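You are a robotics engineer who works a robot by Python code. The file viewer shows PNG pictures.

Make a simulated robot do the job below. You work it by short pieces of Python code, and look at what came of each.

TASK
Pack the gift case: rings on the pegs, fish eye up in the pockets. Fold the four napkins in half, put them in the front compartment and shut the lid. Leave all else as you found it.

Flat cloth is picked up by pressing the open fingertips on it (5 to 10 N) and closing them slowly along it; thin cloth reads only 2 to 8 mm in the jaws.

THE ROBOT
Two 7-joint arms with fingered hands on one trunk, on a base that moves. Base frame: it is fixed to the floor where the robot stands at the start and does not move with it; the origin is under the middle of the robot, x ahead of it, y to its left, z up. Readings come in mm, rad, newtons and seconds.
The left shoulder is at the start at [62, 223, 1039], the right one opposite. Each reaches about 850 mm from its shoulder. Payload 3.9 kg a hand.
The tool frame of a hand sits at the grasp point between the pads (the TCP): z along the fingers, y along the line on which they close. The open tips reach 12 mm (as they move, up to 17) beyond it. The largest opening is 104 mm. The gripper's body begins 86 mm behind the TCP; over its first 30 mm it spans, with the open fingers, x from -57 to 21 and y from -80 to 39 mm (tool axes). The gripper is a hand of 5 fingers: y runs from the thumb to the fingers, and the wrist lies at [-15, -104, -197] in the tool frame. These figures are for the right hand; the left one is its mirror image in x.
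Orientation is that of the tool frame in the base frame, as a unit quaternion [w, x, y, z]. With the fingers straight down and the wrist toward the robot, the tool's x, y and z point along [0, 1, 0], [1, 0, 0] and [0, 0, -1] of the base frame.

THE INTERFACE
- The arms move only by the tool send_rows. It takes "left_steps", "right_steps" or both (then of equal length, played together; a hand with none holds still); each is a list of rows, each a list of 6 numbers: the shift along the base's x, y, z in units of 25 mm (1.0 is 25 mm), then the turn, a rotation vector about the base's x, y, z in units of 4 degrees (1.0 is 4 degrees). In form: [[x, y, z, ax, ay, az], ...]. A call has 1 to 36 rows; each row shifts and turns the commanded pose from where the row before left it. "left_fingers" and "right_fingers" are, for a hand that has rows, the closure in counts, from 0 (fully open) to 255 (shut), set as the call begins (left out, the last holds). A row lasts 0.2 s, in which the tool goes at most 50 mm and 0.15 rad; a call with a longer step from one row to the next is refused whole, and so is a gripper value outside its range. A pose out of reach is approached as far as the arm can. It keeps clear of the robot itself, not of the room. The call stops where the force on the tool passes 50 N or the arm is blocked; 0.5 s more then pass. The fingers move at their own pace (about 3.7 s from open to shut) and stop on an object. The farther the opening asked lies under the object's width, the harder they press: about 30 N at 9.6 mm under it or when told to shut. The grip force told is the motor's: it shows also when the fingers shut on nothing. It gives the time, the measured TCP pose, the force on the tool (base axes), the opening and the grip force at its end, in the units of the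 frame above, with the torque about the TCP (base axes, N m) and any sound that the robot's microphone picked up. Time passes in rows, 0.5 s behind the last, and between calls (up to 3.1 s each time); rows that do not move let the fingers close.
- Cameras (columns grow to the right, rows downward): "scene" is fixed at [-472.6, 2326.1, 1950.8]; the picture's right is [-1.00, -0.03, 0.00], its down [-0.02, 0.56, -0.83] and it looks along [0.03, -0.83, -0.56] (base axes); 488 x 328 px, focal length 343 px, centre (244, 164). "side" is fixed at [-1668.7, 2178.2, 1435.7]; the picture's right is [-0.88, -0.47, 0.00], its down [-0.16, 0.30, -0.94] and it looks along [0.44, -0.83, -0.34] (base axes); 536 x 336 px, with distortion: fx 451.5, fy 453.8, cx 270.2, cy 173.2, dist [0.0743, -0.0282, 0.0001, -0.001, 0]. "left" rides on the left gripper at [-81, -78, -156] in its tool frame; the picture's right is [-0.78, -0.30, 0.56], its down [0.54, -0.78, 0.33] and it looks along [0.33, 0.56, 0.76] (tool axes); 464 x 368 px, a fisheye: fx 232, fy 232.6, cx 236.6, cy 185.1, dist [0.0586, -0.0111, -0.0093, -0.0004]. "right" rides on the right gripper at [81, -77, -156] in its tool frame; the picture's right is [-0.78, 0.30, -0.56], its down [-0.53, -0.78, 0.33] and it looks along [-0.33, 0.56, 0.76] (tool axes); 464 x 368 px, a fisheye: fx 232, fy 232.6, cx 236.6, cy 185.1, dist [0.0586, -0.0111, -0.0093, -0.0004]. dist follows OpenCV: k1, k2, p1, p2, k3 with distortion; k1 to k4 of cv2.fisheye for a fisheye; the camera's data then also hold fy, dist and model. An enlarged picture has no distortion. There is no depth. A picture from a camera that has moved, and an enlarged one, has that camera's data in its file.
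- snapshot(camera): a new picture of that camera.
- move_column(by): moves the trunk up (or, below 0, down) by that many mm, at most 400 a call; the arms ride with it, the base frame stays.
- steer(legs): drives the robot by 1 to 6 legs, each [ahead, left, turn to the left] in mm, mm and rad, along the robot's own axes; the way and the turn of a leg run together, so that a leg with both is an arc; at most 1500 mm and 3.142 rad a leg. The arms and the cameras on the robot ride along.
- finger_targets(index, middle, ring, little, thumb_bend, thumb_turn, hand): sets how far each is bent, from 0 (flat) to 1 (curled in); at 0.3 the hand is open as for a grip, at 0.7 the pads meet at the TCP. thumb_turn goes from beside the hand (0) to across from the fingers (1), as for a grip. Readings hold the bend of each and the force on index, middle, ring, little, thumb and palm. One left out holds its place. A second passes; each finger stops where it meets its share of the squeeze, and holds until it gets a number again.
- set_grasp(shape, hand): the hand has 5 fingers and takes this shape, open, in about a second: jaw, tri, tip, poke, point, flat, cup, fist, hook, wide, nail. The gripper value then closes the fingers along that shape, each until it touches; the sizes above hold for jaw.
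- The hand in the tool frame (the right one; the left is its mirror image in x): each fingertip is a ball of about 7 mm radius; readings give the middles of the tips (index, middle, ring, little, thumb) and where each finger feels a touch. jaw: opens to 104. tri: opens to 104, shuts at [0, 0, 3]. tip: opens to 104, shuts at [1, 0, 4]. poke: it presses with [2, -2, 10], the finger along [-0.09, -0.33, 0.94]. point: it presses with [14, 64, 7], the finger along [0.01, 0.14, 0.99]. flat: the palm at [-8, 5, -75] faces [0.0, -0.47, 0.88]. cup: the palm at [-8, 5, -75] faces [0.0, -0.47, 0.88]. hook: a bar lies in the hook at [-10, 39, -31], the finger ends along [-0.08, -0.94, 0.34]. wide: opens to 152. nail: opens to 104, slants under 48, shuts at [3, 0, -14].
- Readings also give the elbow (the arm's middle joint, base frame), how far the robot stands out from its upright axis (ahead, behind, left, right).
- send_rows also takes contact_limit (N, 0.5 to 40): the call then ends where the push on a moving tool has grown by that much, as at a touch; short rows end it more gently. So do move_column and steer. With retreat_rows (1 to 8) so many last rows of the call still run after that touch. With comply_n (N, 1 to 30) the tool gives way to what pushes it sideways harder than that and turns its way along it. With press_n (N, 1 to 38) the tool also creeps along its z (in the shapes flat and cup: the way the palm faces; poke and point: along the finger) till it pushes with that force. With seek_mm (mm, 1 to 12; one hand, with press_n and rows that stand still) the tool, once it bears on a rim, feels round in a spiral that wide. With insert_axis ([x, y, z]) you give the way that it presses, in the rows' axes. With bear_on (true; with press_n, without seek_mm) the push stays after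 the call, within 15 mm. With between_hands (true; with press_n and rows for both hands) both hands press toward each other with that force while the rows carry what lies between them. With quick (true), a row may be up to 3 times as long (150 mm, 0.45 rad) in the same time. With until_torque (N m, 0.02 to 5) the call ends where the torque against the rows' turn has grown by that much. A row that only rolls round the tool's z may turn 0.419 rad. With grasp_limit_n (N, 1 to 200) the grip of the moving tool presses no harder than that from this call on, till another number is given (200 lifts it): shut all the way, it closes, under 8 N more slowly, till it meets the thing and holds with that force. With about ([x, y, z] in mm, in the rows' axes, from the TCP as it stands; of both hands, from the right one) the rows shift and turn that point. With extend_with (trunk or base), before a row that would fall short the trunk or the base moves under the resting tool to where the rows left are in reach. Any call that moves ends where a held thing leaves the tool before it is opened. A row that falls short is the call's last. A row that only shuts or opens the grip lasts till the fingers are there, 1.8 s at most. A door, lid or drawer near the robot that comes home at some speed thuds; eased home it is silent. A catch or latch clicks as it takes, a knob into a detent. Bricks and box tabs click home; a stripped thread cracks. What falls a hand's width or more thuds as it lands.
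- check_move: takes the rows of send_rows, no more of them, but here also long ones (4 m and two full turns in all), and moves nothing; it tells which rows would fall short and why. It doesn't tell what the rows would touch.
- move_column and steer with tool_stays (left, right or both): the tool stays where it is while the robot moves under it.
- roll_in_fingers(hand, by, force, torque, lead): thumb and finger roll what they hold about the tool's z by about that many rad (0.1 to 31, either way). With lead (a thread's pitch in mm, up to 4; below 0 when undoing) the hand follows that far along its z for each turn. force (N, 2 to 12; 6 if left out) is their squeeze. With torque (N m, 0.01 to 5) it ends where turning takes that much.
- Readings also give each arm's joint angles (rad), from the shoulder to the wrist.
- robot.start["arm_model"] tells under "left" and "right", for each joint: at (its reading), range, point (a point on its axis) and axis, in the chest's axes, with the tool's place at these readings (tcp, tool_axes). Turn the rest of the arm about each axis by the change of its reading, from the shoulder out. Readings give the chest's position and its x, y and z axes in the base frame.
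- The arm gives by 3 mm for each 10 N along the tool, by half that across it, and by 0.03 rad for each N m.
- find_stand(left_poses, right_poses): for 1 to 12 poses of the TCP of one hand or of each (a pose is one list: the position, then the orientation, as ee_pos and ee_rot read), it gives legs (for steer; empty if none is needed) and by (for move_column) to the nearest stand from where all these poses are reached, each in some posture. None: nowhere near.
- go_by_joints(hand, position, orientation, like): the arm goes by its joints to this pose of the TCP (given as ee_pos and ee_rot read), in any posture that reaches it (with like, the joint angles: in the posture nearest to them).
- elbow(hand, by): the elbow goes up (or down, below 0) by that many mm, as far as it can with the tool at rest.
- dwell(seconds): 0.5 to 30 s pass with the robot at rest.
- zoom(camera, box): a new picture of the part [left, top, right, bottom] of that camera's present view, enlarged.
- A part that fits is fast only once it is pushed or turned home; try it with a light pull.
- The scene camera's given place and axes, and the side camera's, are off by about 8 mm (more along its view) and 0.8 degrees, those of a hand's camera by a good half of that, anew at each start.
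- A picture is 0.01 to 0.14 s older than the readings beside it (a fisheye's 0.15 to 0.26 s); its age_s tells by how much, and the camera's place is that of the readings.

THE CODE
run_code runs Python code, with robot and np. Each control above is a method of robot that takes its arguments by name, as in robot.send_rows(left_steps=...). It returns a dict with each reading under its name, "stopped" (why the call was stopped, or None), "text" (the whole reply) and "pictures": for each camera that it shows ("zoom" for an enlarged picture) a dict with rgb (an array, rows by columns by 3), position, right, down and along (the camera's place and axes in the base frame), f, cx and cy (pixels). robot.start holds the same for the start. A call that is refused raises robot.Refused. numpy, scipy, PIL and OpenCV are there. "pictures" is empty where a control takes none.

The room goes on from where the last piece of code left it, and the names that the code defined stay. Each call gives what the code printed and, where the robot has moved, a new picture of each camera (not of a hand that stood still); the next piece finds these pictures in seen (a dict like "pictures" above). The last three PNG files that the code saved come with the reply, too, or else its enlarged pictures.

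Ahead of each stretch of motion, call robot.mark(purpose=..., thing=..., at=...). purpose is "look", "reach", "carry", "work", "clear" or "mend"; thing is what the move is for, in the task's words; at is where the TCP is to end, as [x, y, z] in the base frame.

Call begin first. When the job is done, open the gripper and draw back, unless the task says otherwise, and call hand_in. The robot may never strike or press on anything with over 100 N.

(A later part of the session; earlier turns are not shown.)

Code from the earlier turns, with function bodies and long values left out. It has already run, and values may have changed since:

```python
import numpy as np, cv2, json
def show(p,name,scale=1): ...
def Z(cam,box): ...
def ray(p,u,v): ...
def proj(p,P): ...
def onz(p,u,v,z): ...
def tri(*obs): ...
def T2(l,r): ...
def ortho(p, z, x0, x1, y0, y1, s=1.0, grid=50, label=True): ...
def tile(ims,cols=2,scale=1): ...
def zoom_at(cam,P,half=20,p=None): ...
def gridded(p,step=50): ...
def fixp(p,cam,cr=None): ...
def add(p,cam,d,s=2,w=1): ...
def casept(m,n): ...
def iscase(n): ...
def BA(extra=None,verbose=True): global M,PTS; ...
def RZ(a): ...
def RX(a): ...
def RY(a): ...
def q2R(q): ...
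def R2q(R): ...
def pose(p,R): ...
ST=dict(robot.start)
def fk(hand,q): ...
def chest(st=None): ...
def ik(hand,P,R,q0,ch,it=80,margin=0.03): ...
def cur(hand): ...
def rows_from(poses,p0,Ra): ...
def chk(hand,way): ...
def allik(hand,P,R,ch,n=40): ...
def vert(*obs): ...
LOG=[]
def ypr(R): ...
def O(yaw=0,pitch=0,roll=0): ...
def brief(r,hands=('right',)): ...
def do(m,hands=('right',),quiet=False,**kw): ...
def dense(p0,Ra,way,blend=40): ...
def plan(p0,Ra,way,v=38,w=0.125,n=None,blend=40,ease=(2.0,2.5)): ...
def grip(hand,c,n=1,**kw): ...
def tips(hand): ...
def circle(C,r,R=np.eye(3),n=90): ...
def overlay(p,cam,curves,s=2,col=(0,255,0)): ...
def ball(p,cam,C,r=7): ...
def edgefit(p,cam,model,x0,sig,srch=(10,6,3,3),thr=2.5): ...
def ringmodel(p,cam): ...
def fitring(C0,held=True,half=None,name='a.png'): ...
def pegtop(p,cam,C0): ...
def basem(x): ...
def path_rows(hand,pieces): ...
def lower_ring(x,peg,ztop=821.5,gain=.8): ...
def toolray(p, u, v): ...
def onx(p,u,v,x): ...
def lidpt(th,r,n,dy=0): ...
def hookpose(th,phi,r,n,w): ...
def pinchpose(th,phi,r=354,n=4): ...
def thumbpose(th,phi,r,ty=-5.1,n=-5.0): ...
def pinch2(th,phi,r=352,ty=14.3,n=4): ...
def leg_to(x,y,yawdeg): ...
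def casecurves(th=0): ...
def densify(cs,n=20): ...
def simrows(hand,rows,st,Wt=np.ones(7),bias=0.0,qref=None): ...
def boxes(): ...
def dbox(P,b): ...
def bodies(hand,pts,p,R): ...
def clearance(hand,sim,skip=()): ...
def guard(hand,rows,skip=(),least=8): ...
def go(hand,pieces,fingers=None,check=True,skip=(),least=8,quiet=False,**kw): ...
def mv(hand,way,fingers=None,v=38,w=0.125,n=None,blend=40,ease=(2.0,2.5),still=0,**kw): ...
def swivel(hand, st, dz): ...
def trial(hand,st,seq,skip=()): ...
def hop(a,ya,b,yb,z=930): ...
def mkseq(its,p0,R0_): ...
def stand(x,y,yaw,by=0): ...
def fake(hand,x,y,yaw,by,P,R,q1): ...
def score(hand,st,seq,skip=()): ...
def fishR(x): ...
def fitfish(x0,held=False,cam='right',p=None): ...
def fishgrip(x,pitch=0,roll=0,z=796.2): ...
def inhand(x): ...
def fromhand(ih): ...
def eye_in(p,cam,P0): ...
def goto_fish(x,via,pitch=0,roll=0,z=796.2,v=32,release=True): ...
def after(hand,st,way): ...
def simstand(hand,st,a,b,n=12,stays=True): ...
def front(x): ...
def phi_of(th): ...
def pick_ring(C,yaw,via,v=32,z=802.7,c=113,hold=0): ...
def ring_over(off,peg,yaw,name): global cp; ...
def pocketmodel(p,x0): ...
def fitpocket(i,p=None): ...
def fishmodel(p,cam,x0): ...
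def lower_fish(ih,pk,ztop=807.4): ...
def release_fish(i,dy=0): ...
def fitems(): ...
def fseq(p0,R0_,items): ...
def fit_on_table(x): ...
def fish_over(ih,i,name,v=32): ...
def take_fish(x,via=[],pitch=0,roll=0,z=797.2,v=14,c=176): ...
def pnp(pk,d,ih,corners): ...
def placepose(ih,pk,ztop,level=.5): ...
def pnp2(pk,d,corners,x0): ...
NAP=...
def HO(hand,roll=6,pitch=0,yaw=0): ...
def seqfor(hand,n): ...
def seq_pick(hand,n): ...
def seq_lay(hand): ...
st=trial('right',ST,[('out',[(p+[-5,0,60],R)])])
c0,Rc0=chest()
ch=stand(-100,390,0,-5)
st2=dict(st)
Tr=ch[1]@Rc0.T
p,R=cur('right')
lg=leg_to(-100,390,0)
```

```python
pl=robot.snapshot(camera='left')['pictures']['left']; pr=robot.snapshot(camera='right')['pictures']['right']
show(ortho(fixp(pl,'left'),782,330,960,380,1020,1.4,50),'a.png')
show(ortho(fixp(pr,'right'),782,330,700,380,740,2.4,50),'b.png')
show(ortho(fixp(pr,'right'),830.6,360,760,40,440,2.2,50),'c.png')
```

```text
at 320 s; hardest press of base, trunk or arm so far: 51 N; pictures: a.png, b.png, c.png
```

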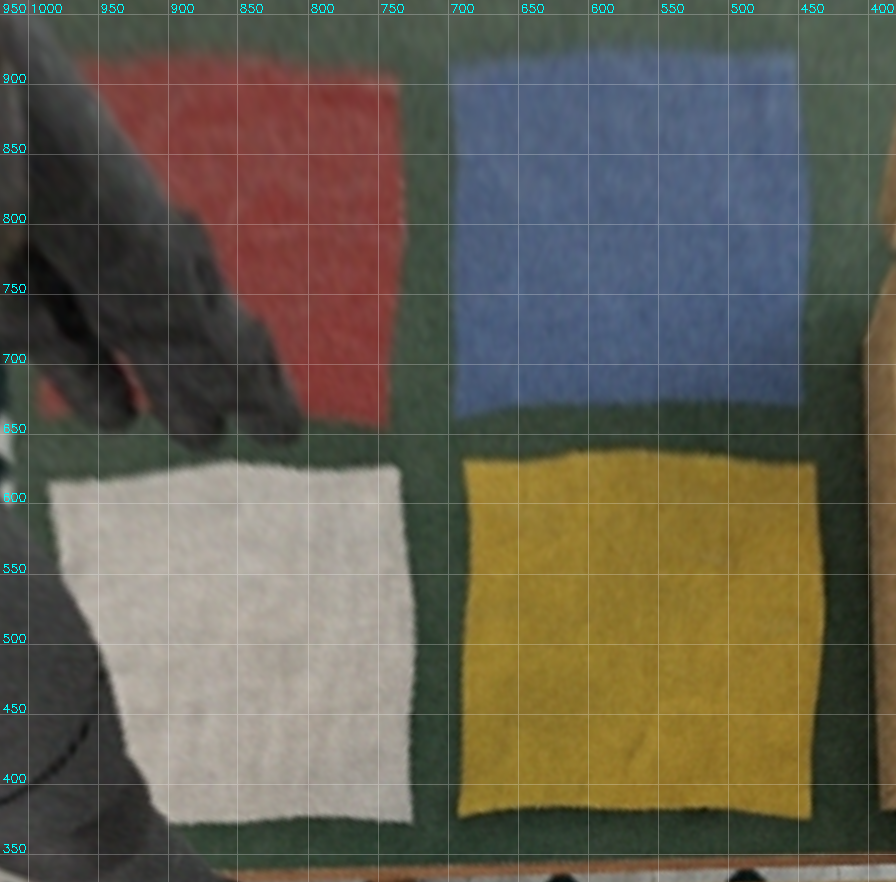

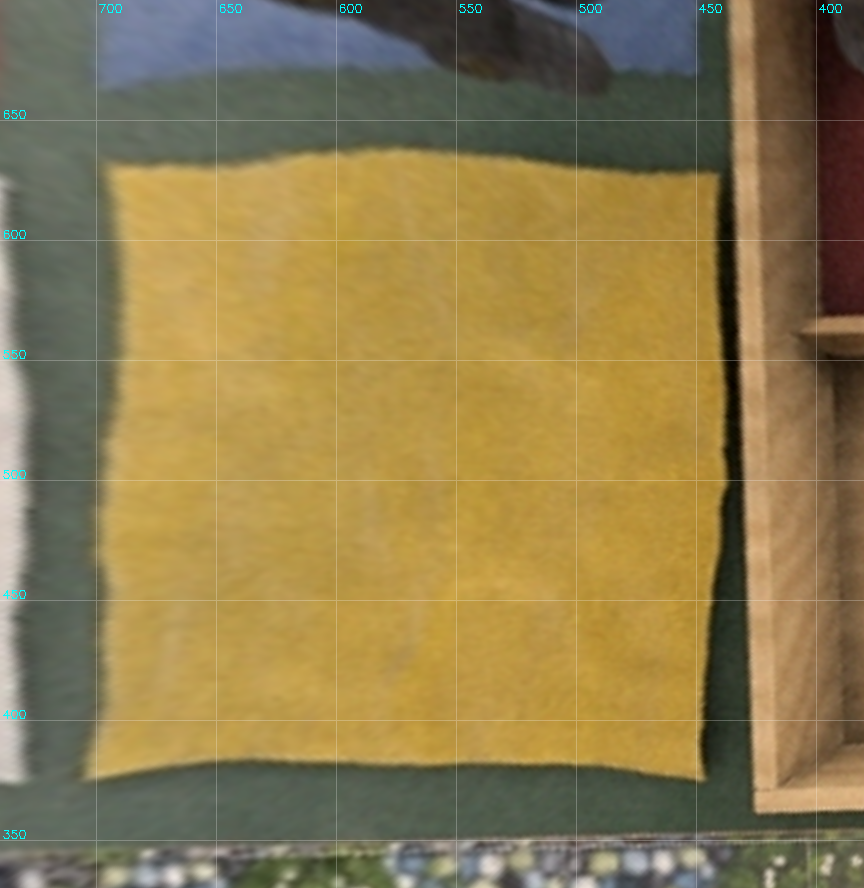

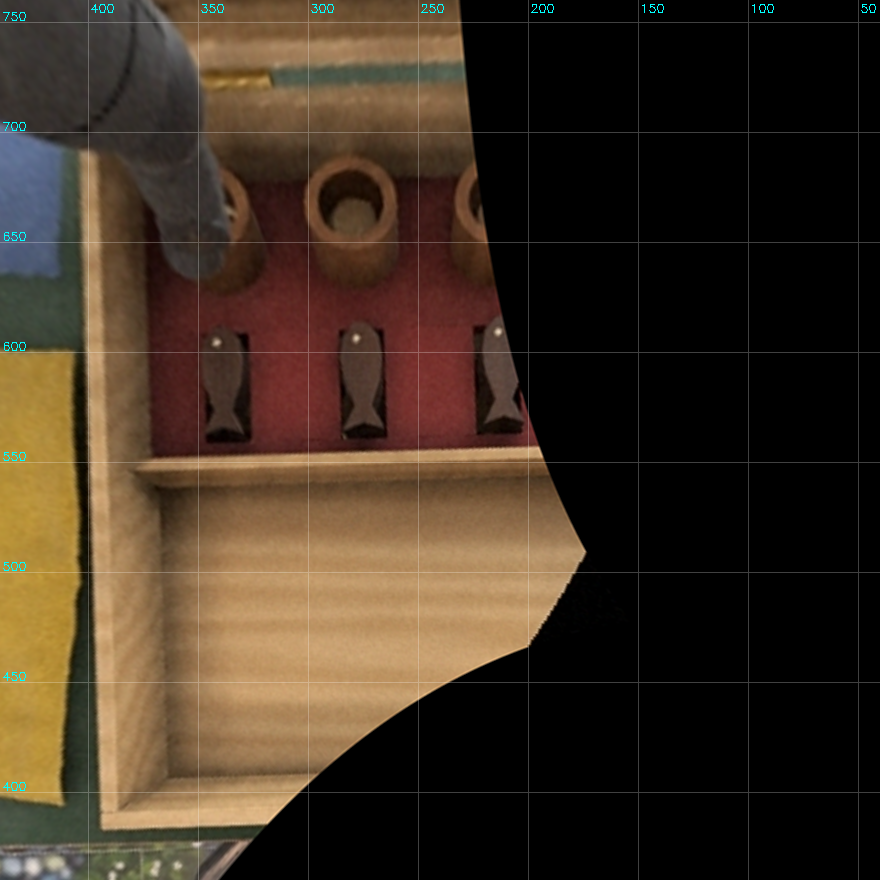

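```python
NAP['yellow']=((504,461),(506.5,665))
st=trial('left',ST,[('hover',[(np.array([506,665,870.]),HO('left'))])]+seq_pick('left','yellow')[1:]+seq_lay('left'))
def rows2(wayR,wayL,n=None,**k):
    pR,RR=cur('right'); pL,RL=cur('left')
    if n is None: n=max(len(plan(pR,RR,wayR,**k)),len(plan(pL,RL,wayL,**k)))
    return rows_from(plan(pR,RR,wayR,n=n,**k),pR,RR),rows_from(plan(pL,RL,wayL,n=n,**k),pL,RL)
a,b=rows2([(np.array([504,461,870.]),HO('right'))],[(np.array([506,665,870.]),HO('left'))])
print(len(a)); print(robot.check_move(right_steps=a,left_steps=b)['text'][:900])
q=fixp(pr,'right')
for nm,P in dict(divfoot=(538,367),flfoot=(406,364),divtopL=(546,378),divfoot2=(544,200)).items():
    u,v=proj(q,np.array([*P,830.6])); print(nm,onz(q,u,v,786),onz(q,u,v,812))
```

```text
hover   err  0 [-0.61, 2.43, 0.48, 1.7, 1.64, -0.5, 0.93] [ 159.  820. 1202.] [(145, 'palm', 'table', 13), (193, 'wrist', 'table', 13)]
  yellow  err  0 [-0.76, 2.48, 0.43, 1.69, 1.32, -0.35, 1.24] [ 190.  809. 1175.] [(68, 'palm', 'table', 4), (116, 'wrist', 'table', 4)]
  lift    err  0 [-0.47, 2.43, 0.55, 1.64, 1.89, -0.67, 0.71] [ 135.  820. 1227.] [(75, 'palm', 'table', 0), (123, 'wrist', 'table', 0)]
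  over    err 241 [-1.13, 2.55, 1.54, 1.35, 1.23, -1.31, 1.26] [ 239.  781. 1106.] [(179, 'palm', 'case', 12), (185, 'palm', 'lid', 13)]
  lay     err 238 [-1.13, 2.55, 1.27, 1.84, 0.97, -1.23, 1.8] [ 240.  782. 1101.] [(29, 'palm', 'case', 8), (80, 'palm', 'table', 8)]
  up      err 178 [-1.13, 2.55, 1.48, 1.75, 1.13, -1.36, 1.59] [ 239.  781. 1105.] [(36, 'palm', 'case', 0), (86, 'palm', 'table', 0)]
15
every row is in reach
left fingertips at the last pose, as now bent (base frame): [[563.0, 657.0, 870.0], [564.0, 674.0, 867.0], [565.0, 691.0, 869.0], [562.0, 708.0, 886.0], [446.0, 663.0, 870.0]]
right fingertips at the last pose, as now bent (base frame): [[534.0, 468.0, 867.0], [534.0, 452.0, 865.0], [495.0, 428.0, 923.0], [494.0, 417.0, 928.0], [470.0, 459.0, 867.0]]
divfoot [550.09 390.41 786.  ] [543.04 376.76 812.  ]
flfoot [390.93 386.79 786.  ] [399.71 373.51 812.  ]
divtopL [559.74 403.68 786.  ] [551.73 388.71 812.  ]
divfoot2 [557.32 189.05 786.  ] [549.56 195.43 812.  ]
at 320 s; hardest press of base, trunk or arm so far: 51 N; pictures: scene, side
```

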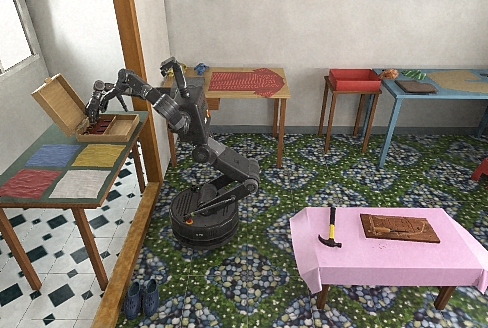

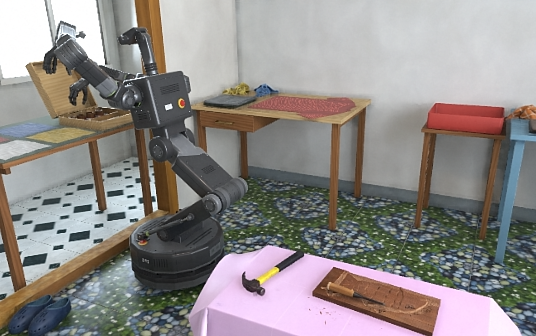

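```python
robot.mark(purpose='reach',thing='yellow napkin',at=[506.,665.,900.])
r=do('go_by_joints',hands=('left',),hand='left',position=[506.,665.,900.],orientation=[float(v) for v in R2q(HO('left'))],like=[1.68,0.95,-1.22,1.68,1.2,-1.3,0.75])
r=do('set_grasp',hands=('left',),shape='tri',hand='left',quiet=True)
for sp in (204,180,160,140):
    a,b=rows2([(np.array([504,665.-sp,850.]),HO('right'))],[(np.array([506,665,850.]),HO('left'))])
    print(sp,robot.check_move(right_steps=a,left_steps=b)['text'].split('\n')[0][:300])
```

```text
t=324.6 stop=None base=[-97.6, 393.7, 0.003]
  left p=[505.8, 665.2, 899.6] ypr=[ 0.   -0.   -6.32] F=[0.3, 0.5, 0.0] open=103.8 grip=0.1 ff=[0.1, 0.1, 0.0, 0.0, 0.0, 0.1] elbow=[162.0, 875.0, 1021.0] q=[1.65, 0.98, -1.23, 1.7, 1.19, -1.26, 0.75]
  extra {'hardest press of base, trunk or arm so far': '51 N', 'stops so far': 1}
204 every row is in reach
180 every row is in reach
160 every row is in reach
140 every row is in reach
at 325 s; hardest press of base, trunk or arm so far: 51 N; pictures: scene, left, side
```

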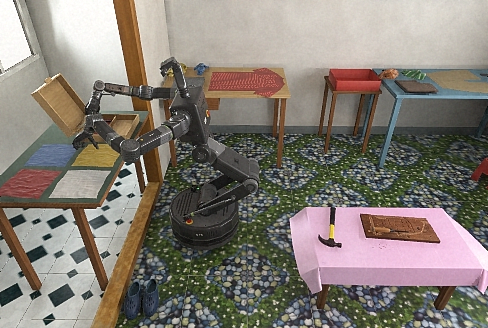

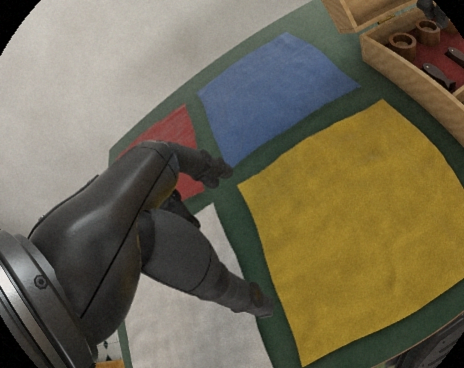

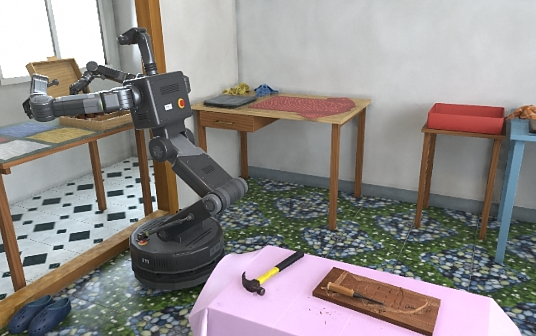

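```python
def path2(pieces):
    """pieces: ('hold',n) or (wayR,wayL,kw)"""
    s={h:cur(h) for h in('right','left')}; ps={'right':[],'left':[]}; c=dict(s)
    for pc in pieces:
        if isinstance(pc[0],str):
            for h in ps: ps[h]+=[c[h]]*pc[1]
        else:
            k=dict(pc[2]); w={'right':pc[0],'left':pc[1]}
            if k.get('n') is None: k['n']=max(len(plan(*c[h],w[h],**k)) for h in ps)
            for h in ps: ps[h]+=plan(*c[h],w[h],**k); c[h]=ps[h][-1]
    gap=min(np.linalg.norm(a[0]+a[1]@[81,-77,-160]-b[0]-b[1]@[-81,-78,-160]) for a,b in zip(ps['right'],ps['left']))
    return rows_from(ps['right'],*s['right']),rows_from(ps['left'],*s['left']),gap
def go2(pieces,fingers=None,skip=(),least=8,quiet=False,check=True,**kw):
    a,b,gap=path2(pieces); assert len(a)<=36,len(a)
    if check:
        t=robot.check_move(right_steps=a,left_steps=b)['text']
        if 'every row is in reach' not in t: raise RuntimeError(t)
        guard('right',a,skip,least); guard('left',b,skip,least); print('  cam gap',round(gap),'rows',len(a)); assert gap>55
    if fingers is not None:
        f=fingers if isinstance(fingers,(tuple,list)) else (fingers,fingers)
        if f[0] is not None: kw['right_fingers']=int(f[0])
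        if f[1] is not None: kw['left_fingers']=int(f[1])
    r=do('send_rows',hands=('right','left'),quiet=quiet,right_steps=a,left_steps=b,**kw)
    if r['stopped'] and 'as was asked' not in r['stopped']: raise RuntimeError(r['stopped'])
    return r
RR,RL=HO('right'),HO('left')
V=lambda *a: np.array(a,float)
(xr,yr),(xl,yl)=NAP['yellow']
robot.mark(purpose='reach',thing='yellow napkin',at=[xr,yr,798.])
r=go2([([(V(510,450,890),O(8,0,6),40),(V(xr,yr,806),RR)],[(V(xl,yl,806),RL)],dict(v=38,w=.14))],fingers=135)
pl=r['pictures']['left']; pr=r['pictures']['right']
show(ortho(fixp(pl,'left'),784,350,660,410,720,2.8,50),'a.png')
show(ortho(fixp(pr,'right'),784,350,660,410,720,2.8,50),'b.png')
print(tips('right')[[0,1,4]],tips('left')[[0,1,4]])
```

```text
clear: [(34, 'palm', 'case', 14), (81, 'palm', 'table', 14), (83, 'wrist', 'case', 14)] elbow-> [286. 149. 953.]
  clear: [(81, 'palm', 'table', 14), (129, 'wrist', 'table', 14), (169, 'fore', 'table', 14)] elbow-> [156. 877. 987.]
  cam gap 76 rows 15
t=329.8 stop=None base=[-97.6, 393.7, 0.003]
  right p=[502.1, 459.5, 807.0] ypr=[ 0.17 -0.15  6.  ] F=[-0.1, 0.0, 0.3] open=46.2 grip=0.0 ff=[0.1, 0.0, 0.0, 0.0, 0.0, 0.0] elbow=[281.0, 147.0, 948.0] q=[1.46, 0.12, -1.27, 1.44, 0.66, -1.46, 1.24]
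  left p=[505.7, 664.7, 805.6] ypr=[-0.   -0.08 -5.92] F=[0.3, 0.5, 0.2] open=49.0 grip=0.0 ff=[0.0, 0.0, 0.0, 0.0, 0.1, 0.0] elbow=[154.0, 876.0, 986.0] q=[1.46, 0.98, -1.28, 1.71, 1.04, -1.09, 0.8]
  extra {"left joints allow a turn about the tool's z of": [2.094, -2.618], "right joints allow a turn about the tool's z of": [1.222, -2.094], 'hardest press of base, trunk or arm so far': '51 N', 'stops so far': 1}
Traceback (most recent call last):
  File "code124", line 31, in <module>
    pl=r['pictures']['left']; pr=r['pictures']['right']
       ~~~~~~~~~~~~~^^^^^^^^
KeyError: 'left'
at 330 s; hardest press of base, trunk or arm so far: 51 N; pictures: scene, right, left, side
```

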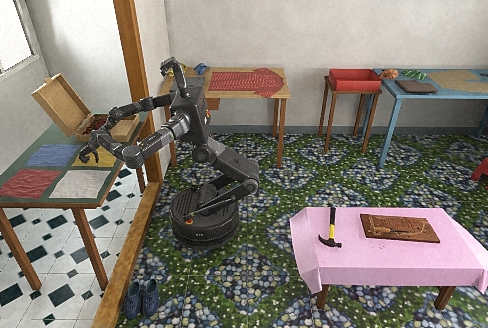

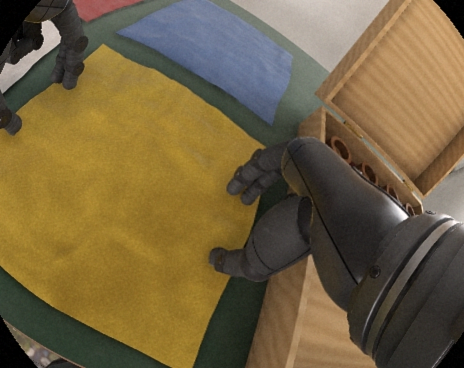

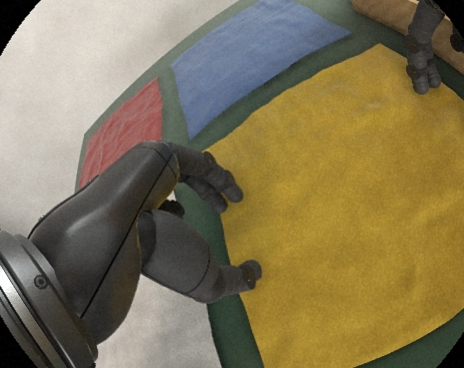

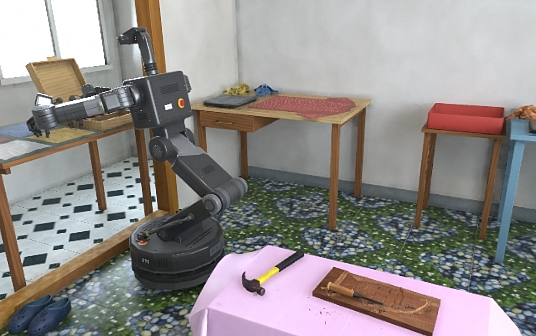

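```python
def snap(c): return robot.snapshot(camera=c)['pictures'][c]
def napview(x0,x1,y0,y1,z=784,s=2.4,name='a.png'):
    ims=[]
    for c in('left','right'):
        im=ortho(fixp(snap(c),c),z,x0,x1,y0,y1,s,50)
        for h in('left','right'):
            for t in tips(h)[[0,1,4]]: cv2.circle(im,(int((y1-t[1])*s),int((x1-t[0])*s)),int(7*s),(255,0,255),1)
        ims.append(im)
    show(np.hstack(ims),name)
napview(350,660,410,720)
print(tips('right')[[0,1,4]],tips('left')[[0,1,4]])
```

```text
[[533.76 469.11 803.39]
 [535.11 452.07 802.  ]
 [470.39 460.16 804.65]] [[536.89 654.91 802.35]
 [536.19 672.93 801.59]
 [474.1  664.68 802.53]]
at 330 s; hardest press of base, trunk or arm so far: 51 N; pictures: a.png
```

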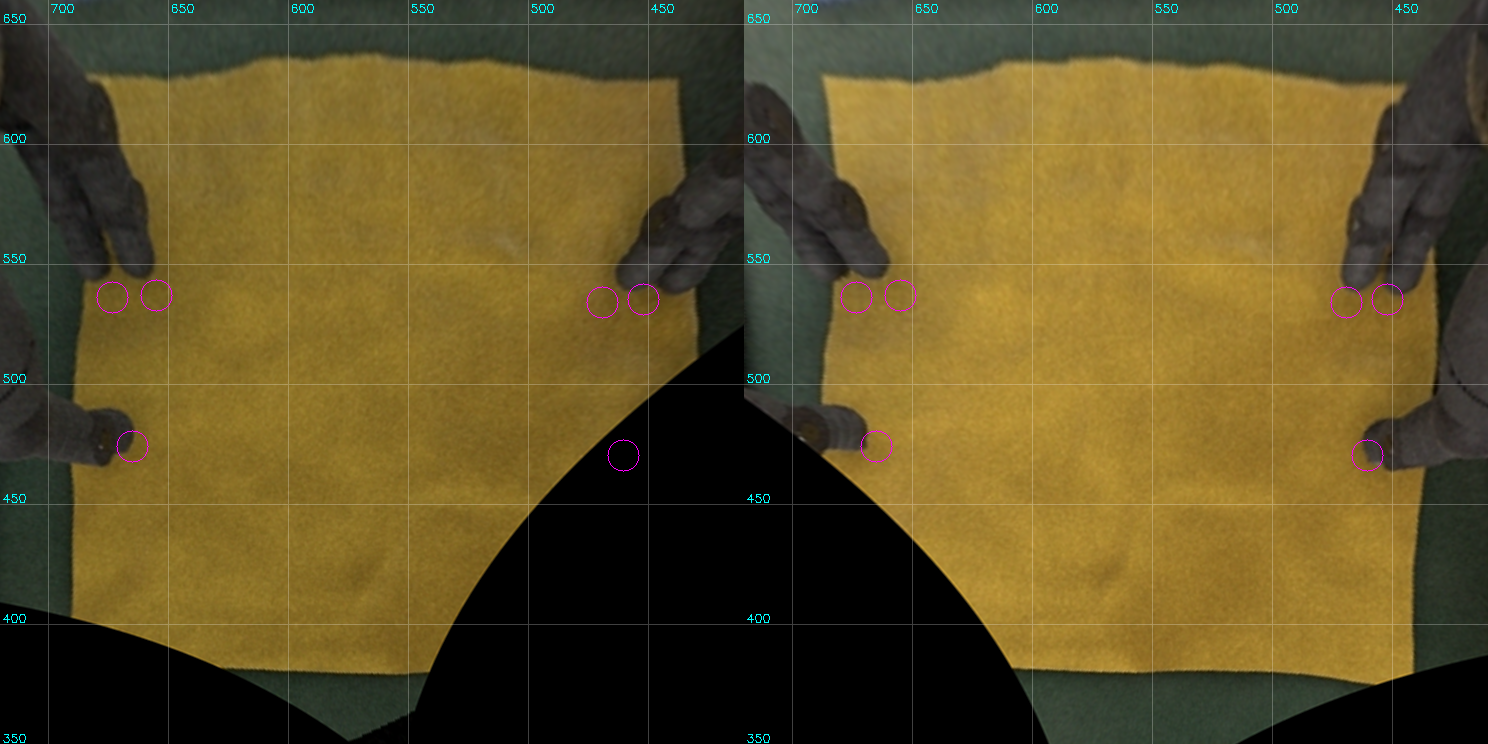

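```python
robot.mark(purpose='reach',thing='yellow napkin',at=[501.,459.,796.])
r=go2([([(V(501,458.5,799),RR)],[(V(504,662.5,798),RL)],dict(n=3,ease=(1,1.5))),('hold',4)],press_n=7,insert_axis=[0,0,-1])
```

```text
clear: [(26, 'palm', 'case', 2), (74, 'palm', 'table', 2), (76, 'wrist', 'case', 2)] elbow-> [281. 147. 942.]
  clear: [(73, 'palm', 'table', 2), (121, 'wrist', 'table', 3), (162, 'fore', 'table', 3)] elbow-> [155. 876. 982.]
  cam gap 76 rows 7
t=331.7 stop=None base=[-97.6, 393.8, 0.003]
  right p=[501.5, 458.5, 792.9] ypr=[-0.11  0.56  6.08] F=[0.5, 0.0, 8.0] open=49.0 grip=0.1 ff=[0.0, 0.0, 0.0, 0.0, 0.0, 0.0] elbow=[278.0, 146.0, 939.0] q=[1.43, 0.13, -1.29, 1.44, 0.63, -1.44, 1.25]
  left p=[505.2, 663.2, 792.0] ypr=[ 0.11  0.64 -5.83] F=[-0.1, 1.8, 8.8] open=48.8 grip=0.0 ff=[0.1, 1.5, 0.0, 0.0, 0.0, 0.0] elbow=[153.0, 875.0, 979.0] q=[1.43, 0.98, -1.28, 1.71, 1.0, -1.06, 0.83]
  extra {'left_mean force': [0.24, 1.56, 7.43], 'left_touch': [None, [13.6, 28.7, 12.1], None, None, None], 'right_mean force': [0.45, 0.45, 7.11], "left joints allow a turn about the tool's z of": [2.094, -2.618], "right joints allow a turn about the tool's z of": [1.222, -2.094], 'hardest press of base, trunk or arm so far': '51 N', 'stops so far': 1}
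at 332 s; hardest press of base, trunk or arm so far: 51 N; pictures: scene, right, left, side
```

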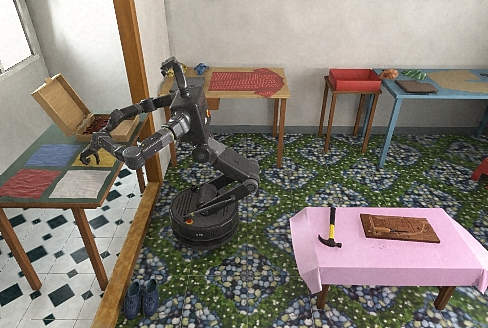

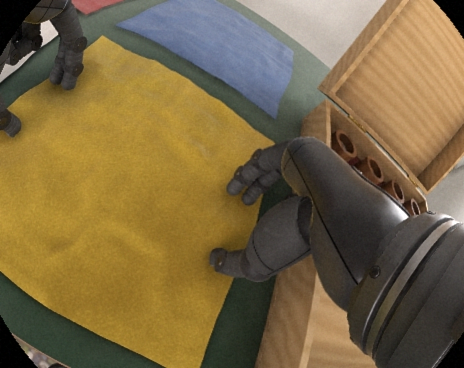

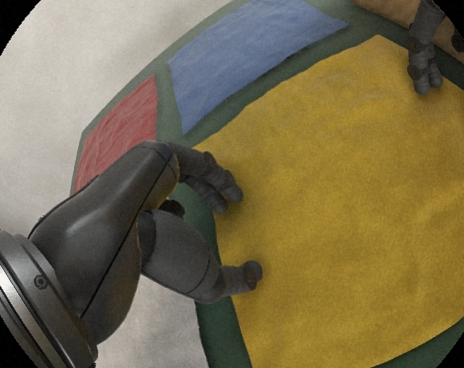

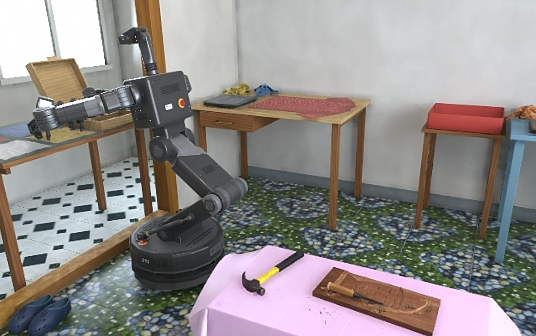

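```python
r=go2([('hold',11)],fingers=255,press_n=7,insert_axis=[0,0,-1],grasp_limit_n=15,check=False)
show(zoom_at('right',cur('right')[0],70),'a.png',1.6); show(zoom_at('left',cur('left')[0],70),'b.png',1.6)
```

```text
t=334.5 stop=stopped in row 1 (right hand): the held thing left the tool; the commanded pose is now the measured one base=[-97.5, 393.7, 0.003]
  right p=[502.3, 457.7, 791.9] ypr=[-0.19  0.56  5.92] F=[0.2, 0.0, 0.3] open=7.0 grip=15.2 ff=[0.1, 0.0, 0.0, 0.0, 0.0, 0.0] elbow=[278.0, 145.0, 939.0] q=[1.43, 0.13, -1.29, 1.44, 0.63, -1.44, 1.26]
  left p=[505.9, 663.2, 792.2] ypr=[ 0.1   0.4  -5.92] F=[0.2, 0.3, 0.0] open=9.2 grip=15.1 ff=[0.1, 0.0, 0.0, 0.1, 0.0, 0.1] elbow=[153.0, 875.0, 980.0] q=[1.43, 0.98, -1.28, 1.71, 1.01, -1.06, 0.83]
  extra {"left joints allow a turn about the tool's z of": [2.094, -2.618], "right joints allow a turn about the tool's z of": [1.222, -2.094], 'hardest press of base, trunk or arm so far': '51 N', 'stops so far': 1, 'stopped in row 1 (right hand)': 'the held thing left the tool; the commanded pose is now the measured one'}
Traceback (most recent call last):
  File "code127", line 1, in <module>
    r=go2([('hold',11)],fingers=255,press_n=7,insert_axis=[0,0,-1],grasp_limit_n=15,check=False)
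  File "code124", line 24, in go2
    if r['stopped'] and 'as was asked' not in r['stopped']: raise RuntimeError(r['stopped'])
                                                            ^^^^^^^^^^^^^^^^^^^^^^^^^^^^^^^^
RuntimeError: stopped in row 1 (right hand): the held thing left the tool; the commanded pose is now the measured one
at 335 s; hardest press of base, trunk or arm so far: 51 N; pictures: scene, right, left, side
```

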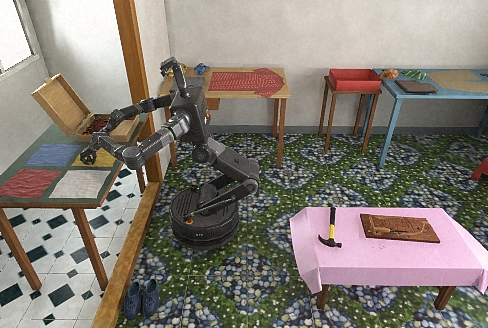

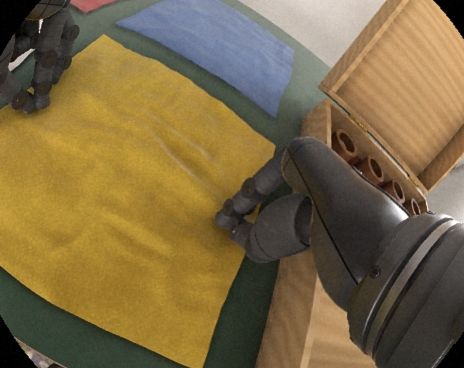

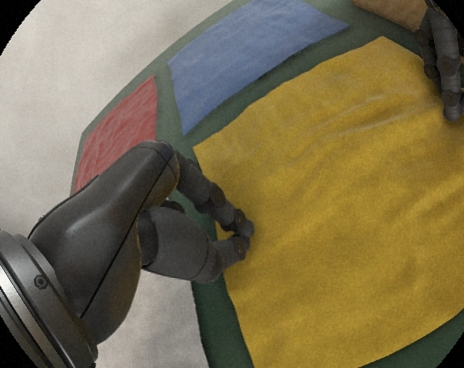

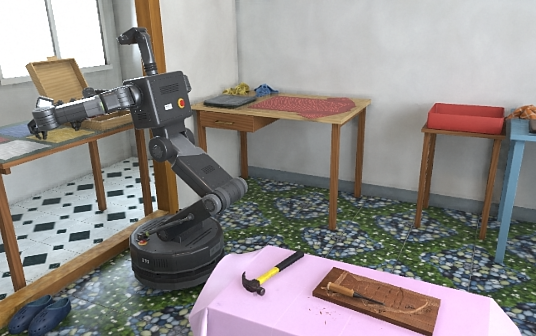

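```python
show(zoom_at('right',cur('right')[0],55),'a.png',1.8); show(zoom_at('left',cur('left')[0],55),'b.png',1.8)
napview(350,660,410,720,name='c.png')
print(ST['right_fingertips'],ST['left_fingertips'],ST['right_bend'],ST['left_bend'])
print(LOG[-1][2]['text'][:1500])
```

```text
[[8.2, -3.1, 1.4], [-8.3, 19.2, 1.7], [-24.7, -6.8, -61.3], [-36.2, -7.7, -67.9], [-2.7, 0.2, -0.6]] [[-7.1, -1.2, 2.8], [9.7, 20.7, 1.7], [25.0, -6.8, -58.0], [36.1, -7.8, -65.7], [1.8, -4.9, 1.1]] [0.71, 0.62, 1.0, 1.0, 0.74, 1.0] [0.71, 0.61, 0.97, 0.98, 0.75, 1.0]
t: 334.5
left_ee_pos: [505.9, 663.2, 792.2]
left_ee_rot: [0.039, 0.706, 0.707, -0.034]
left_force: [0.2, 0.3, 0.0]
left_wrist_torque: [-0.05, 0.03, -0.03]
left_opening: 9.2
left_finger_force: 15.1
left_shape: tri
left_bend: [0.71, 0.61, 0.97, 0.98, 0.75, 1.0]
left_finger forces: [0.1, 0.0, 0.0, 0.1, 0.0, 0.1]
left_fingertips: [[-7.1, -1.2, 2.8], [9.7, 20.7, 1.7], [25.0, -6.8, -58.0], [36.1, -7.8, -65.7], [1.8, -4.9, 1.1]]
left_joint angles: [1.433, 0.983, -1.281, 1.712, 1.009, -1.063, 0.826]
left_elbow: [153.0, 875.0, 980.0]
right_ee_pos: [502.3, 457.7, 791.9]
right_ee_rot: [-0.033, 0.707, 0.705, 0.04]
right_force: [0.2, 0.0, 0.3]
right_wrist_torque: [-0.01, 0.02, 0.01]
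right_opening: 7.0
right_finger_force: 15.2
right_shape: tri
right_bend: [0.71, 0.62, 1.0, 1.0, 0.74, 1.0]
right_finger forces: [0.1, 0.0, 0.0, 0.0, 0.0, 0.0]
right_fingertips: [[8.2, -3.1, 1.4], [-8.3, 19.2, 1.7], [-24.7, -6.8, -61.3], [-36.2, -7.7, -67.9], [-2.7, 0.2, -0.6]]
right_joint angles: [1.433, 0.127, -1.286, 1.442, 0.627, -1.445, 1.257]
right_elbow: [278.0, 145.0, 939.0]
left joints allow a turn about the tool's z of: [2.094, -2.618]
right joints allow a turn about the tool's z of: [1.222, -2.094]
trunk travel left (down, up): [-163.0, 228.0]
robot x, y, heading: [-97.5, 393.7, 0.003]
stands out: [670.0, 430.0, 560.0, 310.0]
chest position: [-71.5, 391.5, 1043.9]
chest axes: [[0.9822, 0.0031, -0.1876], [-0.0035, 1.0, -0.0017], [0.1876, 0.0023, 0.9823]]
hardest press of base, trunk or arm so far: 51
at 335 s; hardest press of base, trunk or arm so far: 51 N; pictures: a.png, b.png, c.png
```

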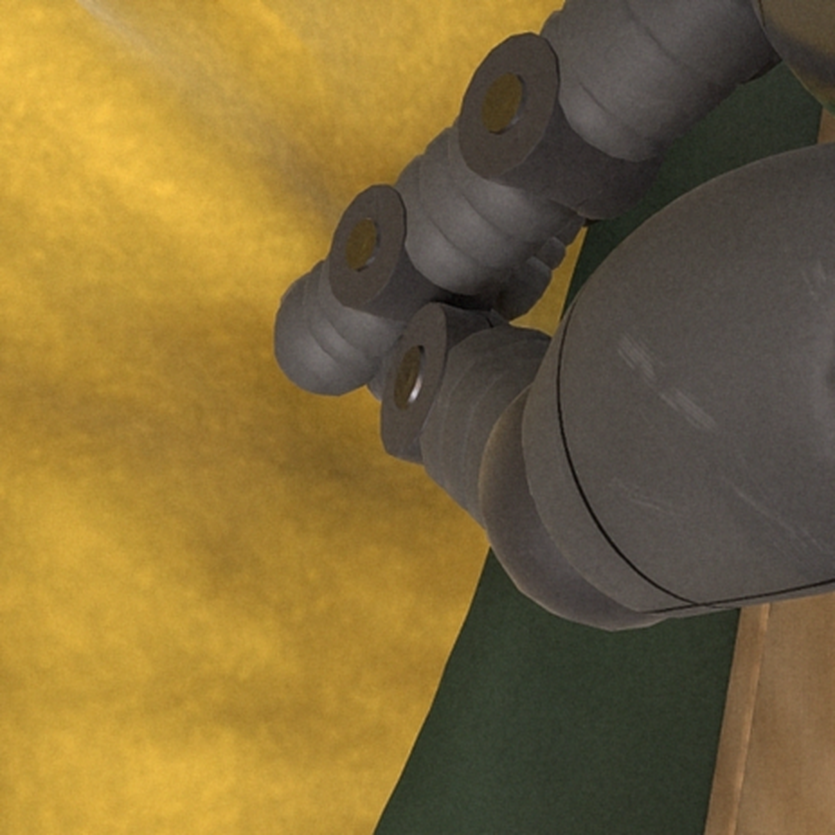

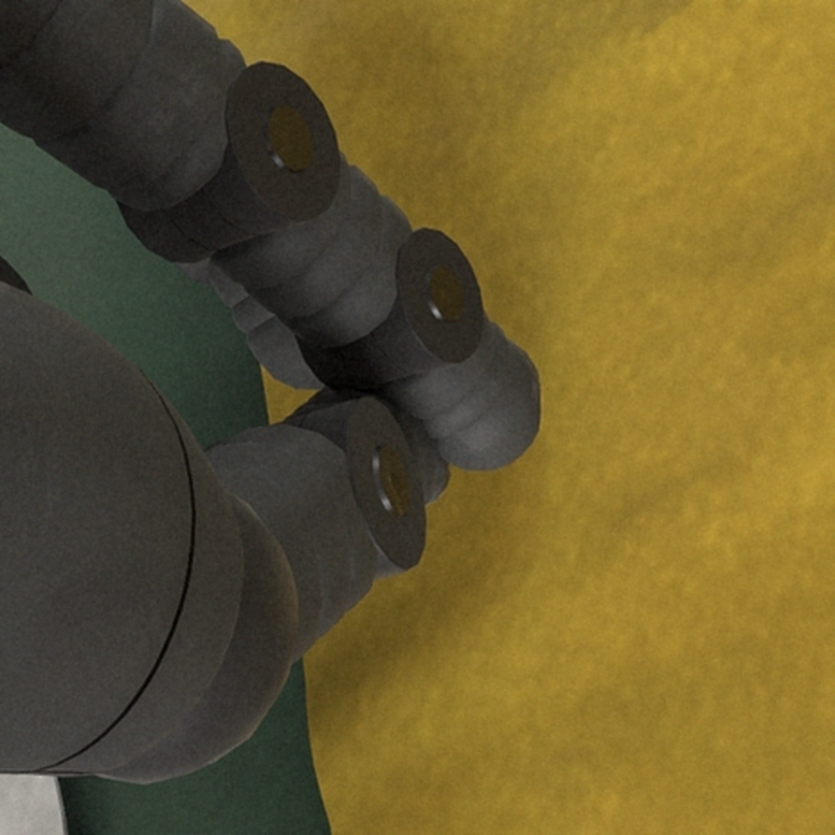

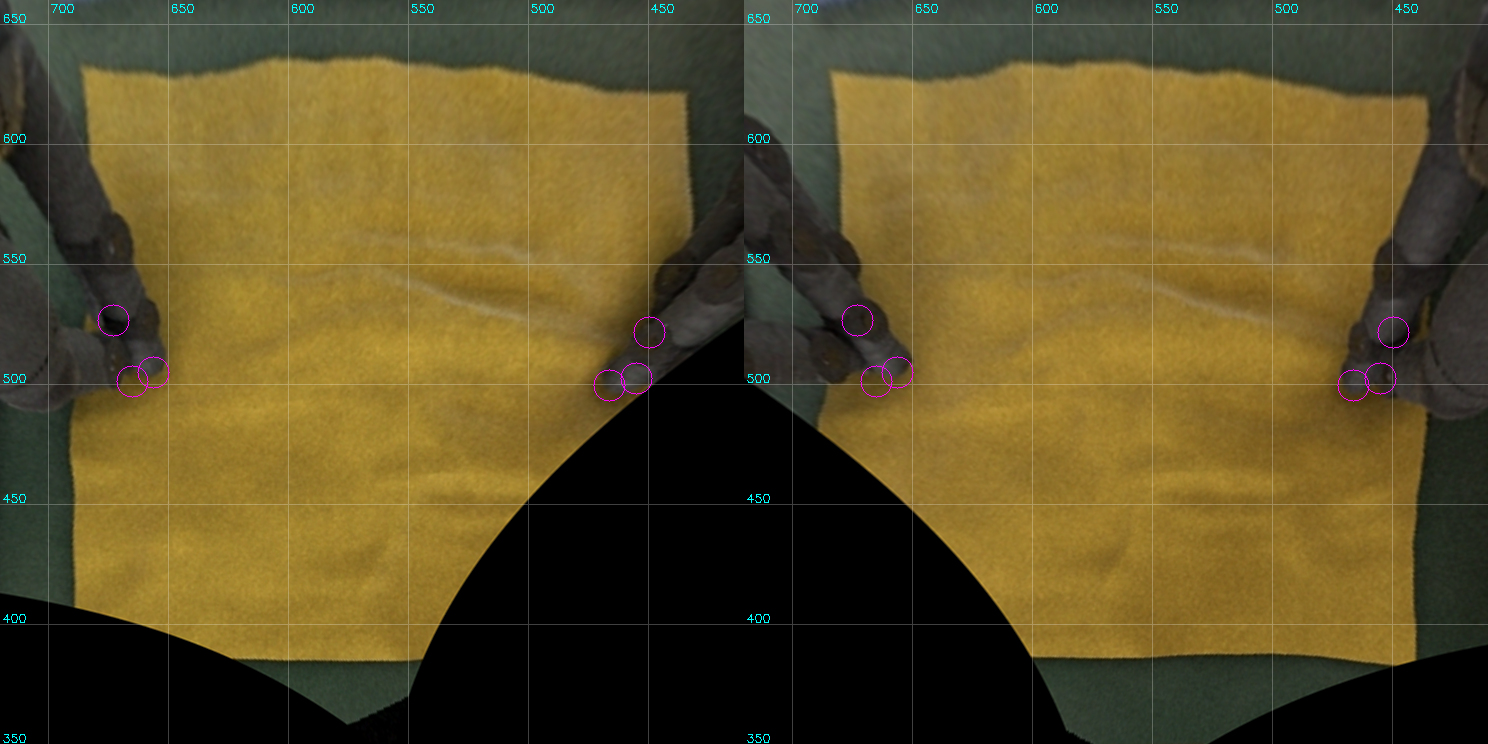

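```python
show(zoom_at('right',cur('left')[0],45),'a.png',1.8); show(zoom_at('left',cur('right')[0],45),'b.png',1.8)
show(zoom_at('scene',V(505,600,790),22),'c.png',2)
```

```text
at 335 s; hardest press of base, trunk or arm so far: 51 N; pictures: a.png, b.png, c.png
```

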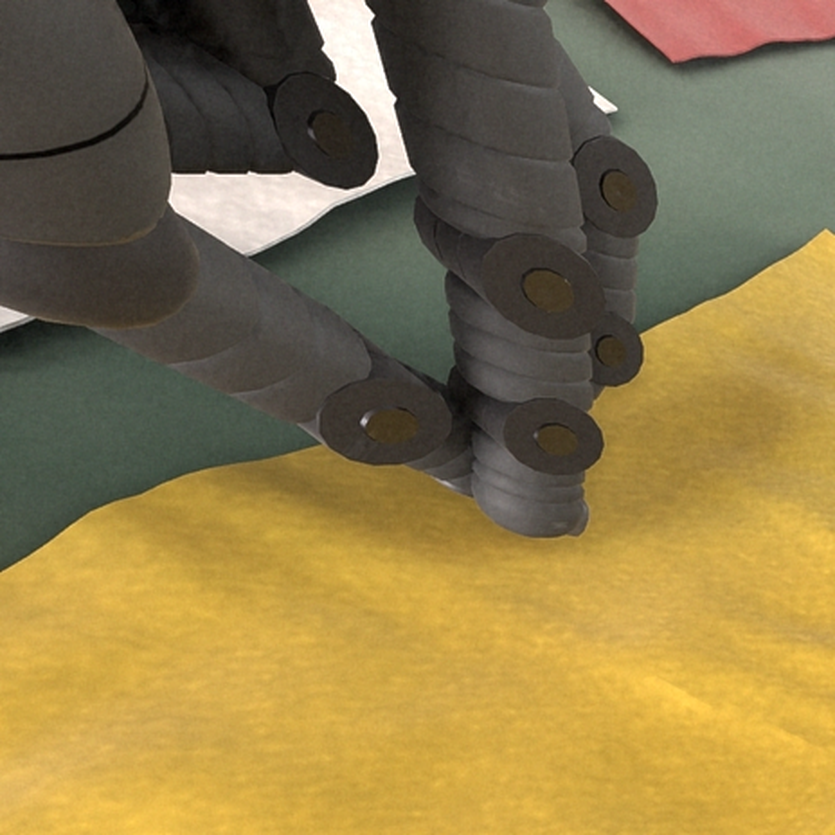

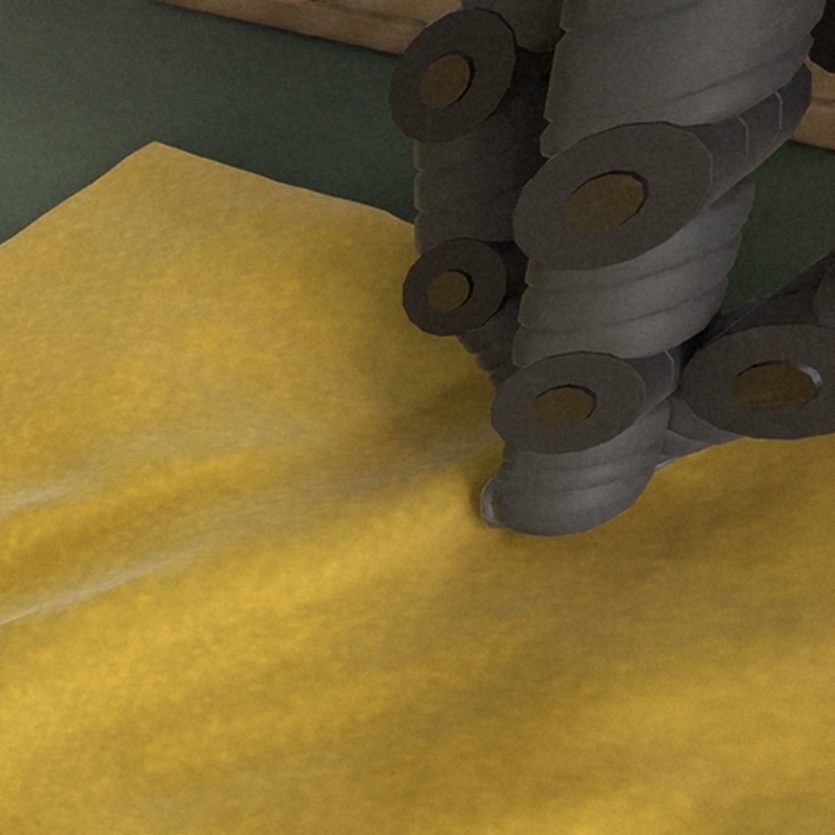

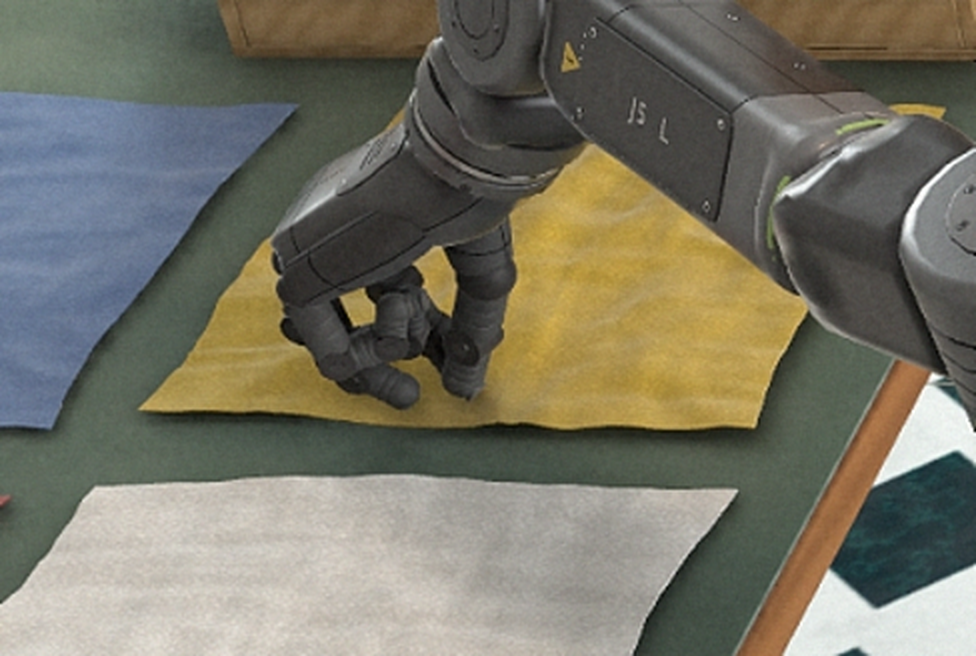

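```python
robot.mark(purpose='work',thing='yellow napkin',at=[502.,458.,817.])
a,Ra=cur('right'); b,Rb=cur('left')
try:
    r=go2([([(a+[0,0,25],Ra)],[(b+[0,0,25],Rb)],dict(v=8,ease=(2,1)))],check=False)
except RuntimeError as e: print(e)
show(zoom_at('right',cur('left')[0],60),'a.png',1.6); show(zoom_at('left',cur('right')[0],60),'b.png',1.6)
print(ST['right_fingertips'],ST['left_fingertips'])
```

```text
t=336.2 stop=stopped in row 4 (right hand): the held thing left the tool; the commanded pose is now the measured one base=[-97.6, 393.7, 0.003]
  right p=[502.1, 458.2, 811.7] ypr=[-0.19  0.56  5.92] F=[0.0, -0.1, 0.5] open=0.0 grip=0.1 ff=[0.0, 0.0, 0.0, 0.0, 0.1, 0.1] elbow=[281.0, 147.0, 948.0] q=[1.46, 0.12, -1.26, 1.45, 0.65, -1.48, 1.24]
  left p=[505.4, 663.7, 811.8] ypr=[ 0.1   0.4  -5.92] F=[0.5, 0.3, -0.4] open=0.0 grip=3.1 ff=[0.0, 0.1, 0.0, 0.0, 0.0, 0.1] elbow=[153.0, 876.0, 986.0] q=[1.46, 0.98, -1.26, 1.72, 1.04, -1.1, 0.81]
  extra {"left joints allow a turn about the tool's z of": [2.094, -2.618], "right joints allow a turn about the tool's z of": [1.222, -2.094], 'hardest press of base, trunk or arm so far': '51 N', 'stops so far': 1, 'stopped in row 4 (right hand)': 'the held thing left the tool; the commanded pose is now the measured one'}
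stopped in row 4 (right hand): the held thing left the tool; the commanded pose is now the measured one
[[8.5, -1.5, 2.5], [-8.4, 17.4, 4.3], [-24.7, -7.6, -57.2], [-35.7, -9.2, -62.7], [-2.7, -2.1, 2.0]] [[-8.4, 2.3, 4.1], [8.0, 6.5, 4.0], [24.8, -6.9, -56.6], [35.6, -7.8, -62.0], [1.7, -4.0, 3.5]]
at 336 s; hardest press of base, trunk or arm so far: 51 N; pictures: scene, right, left, side, a.png, b.png
```

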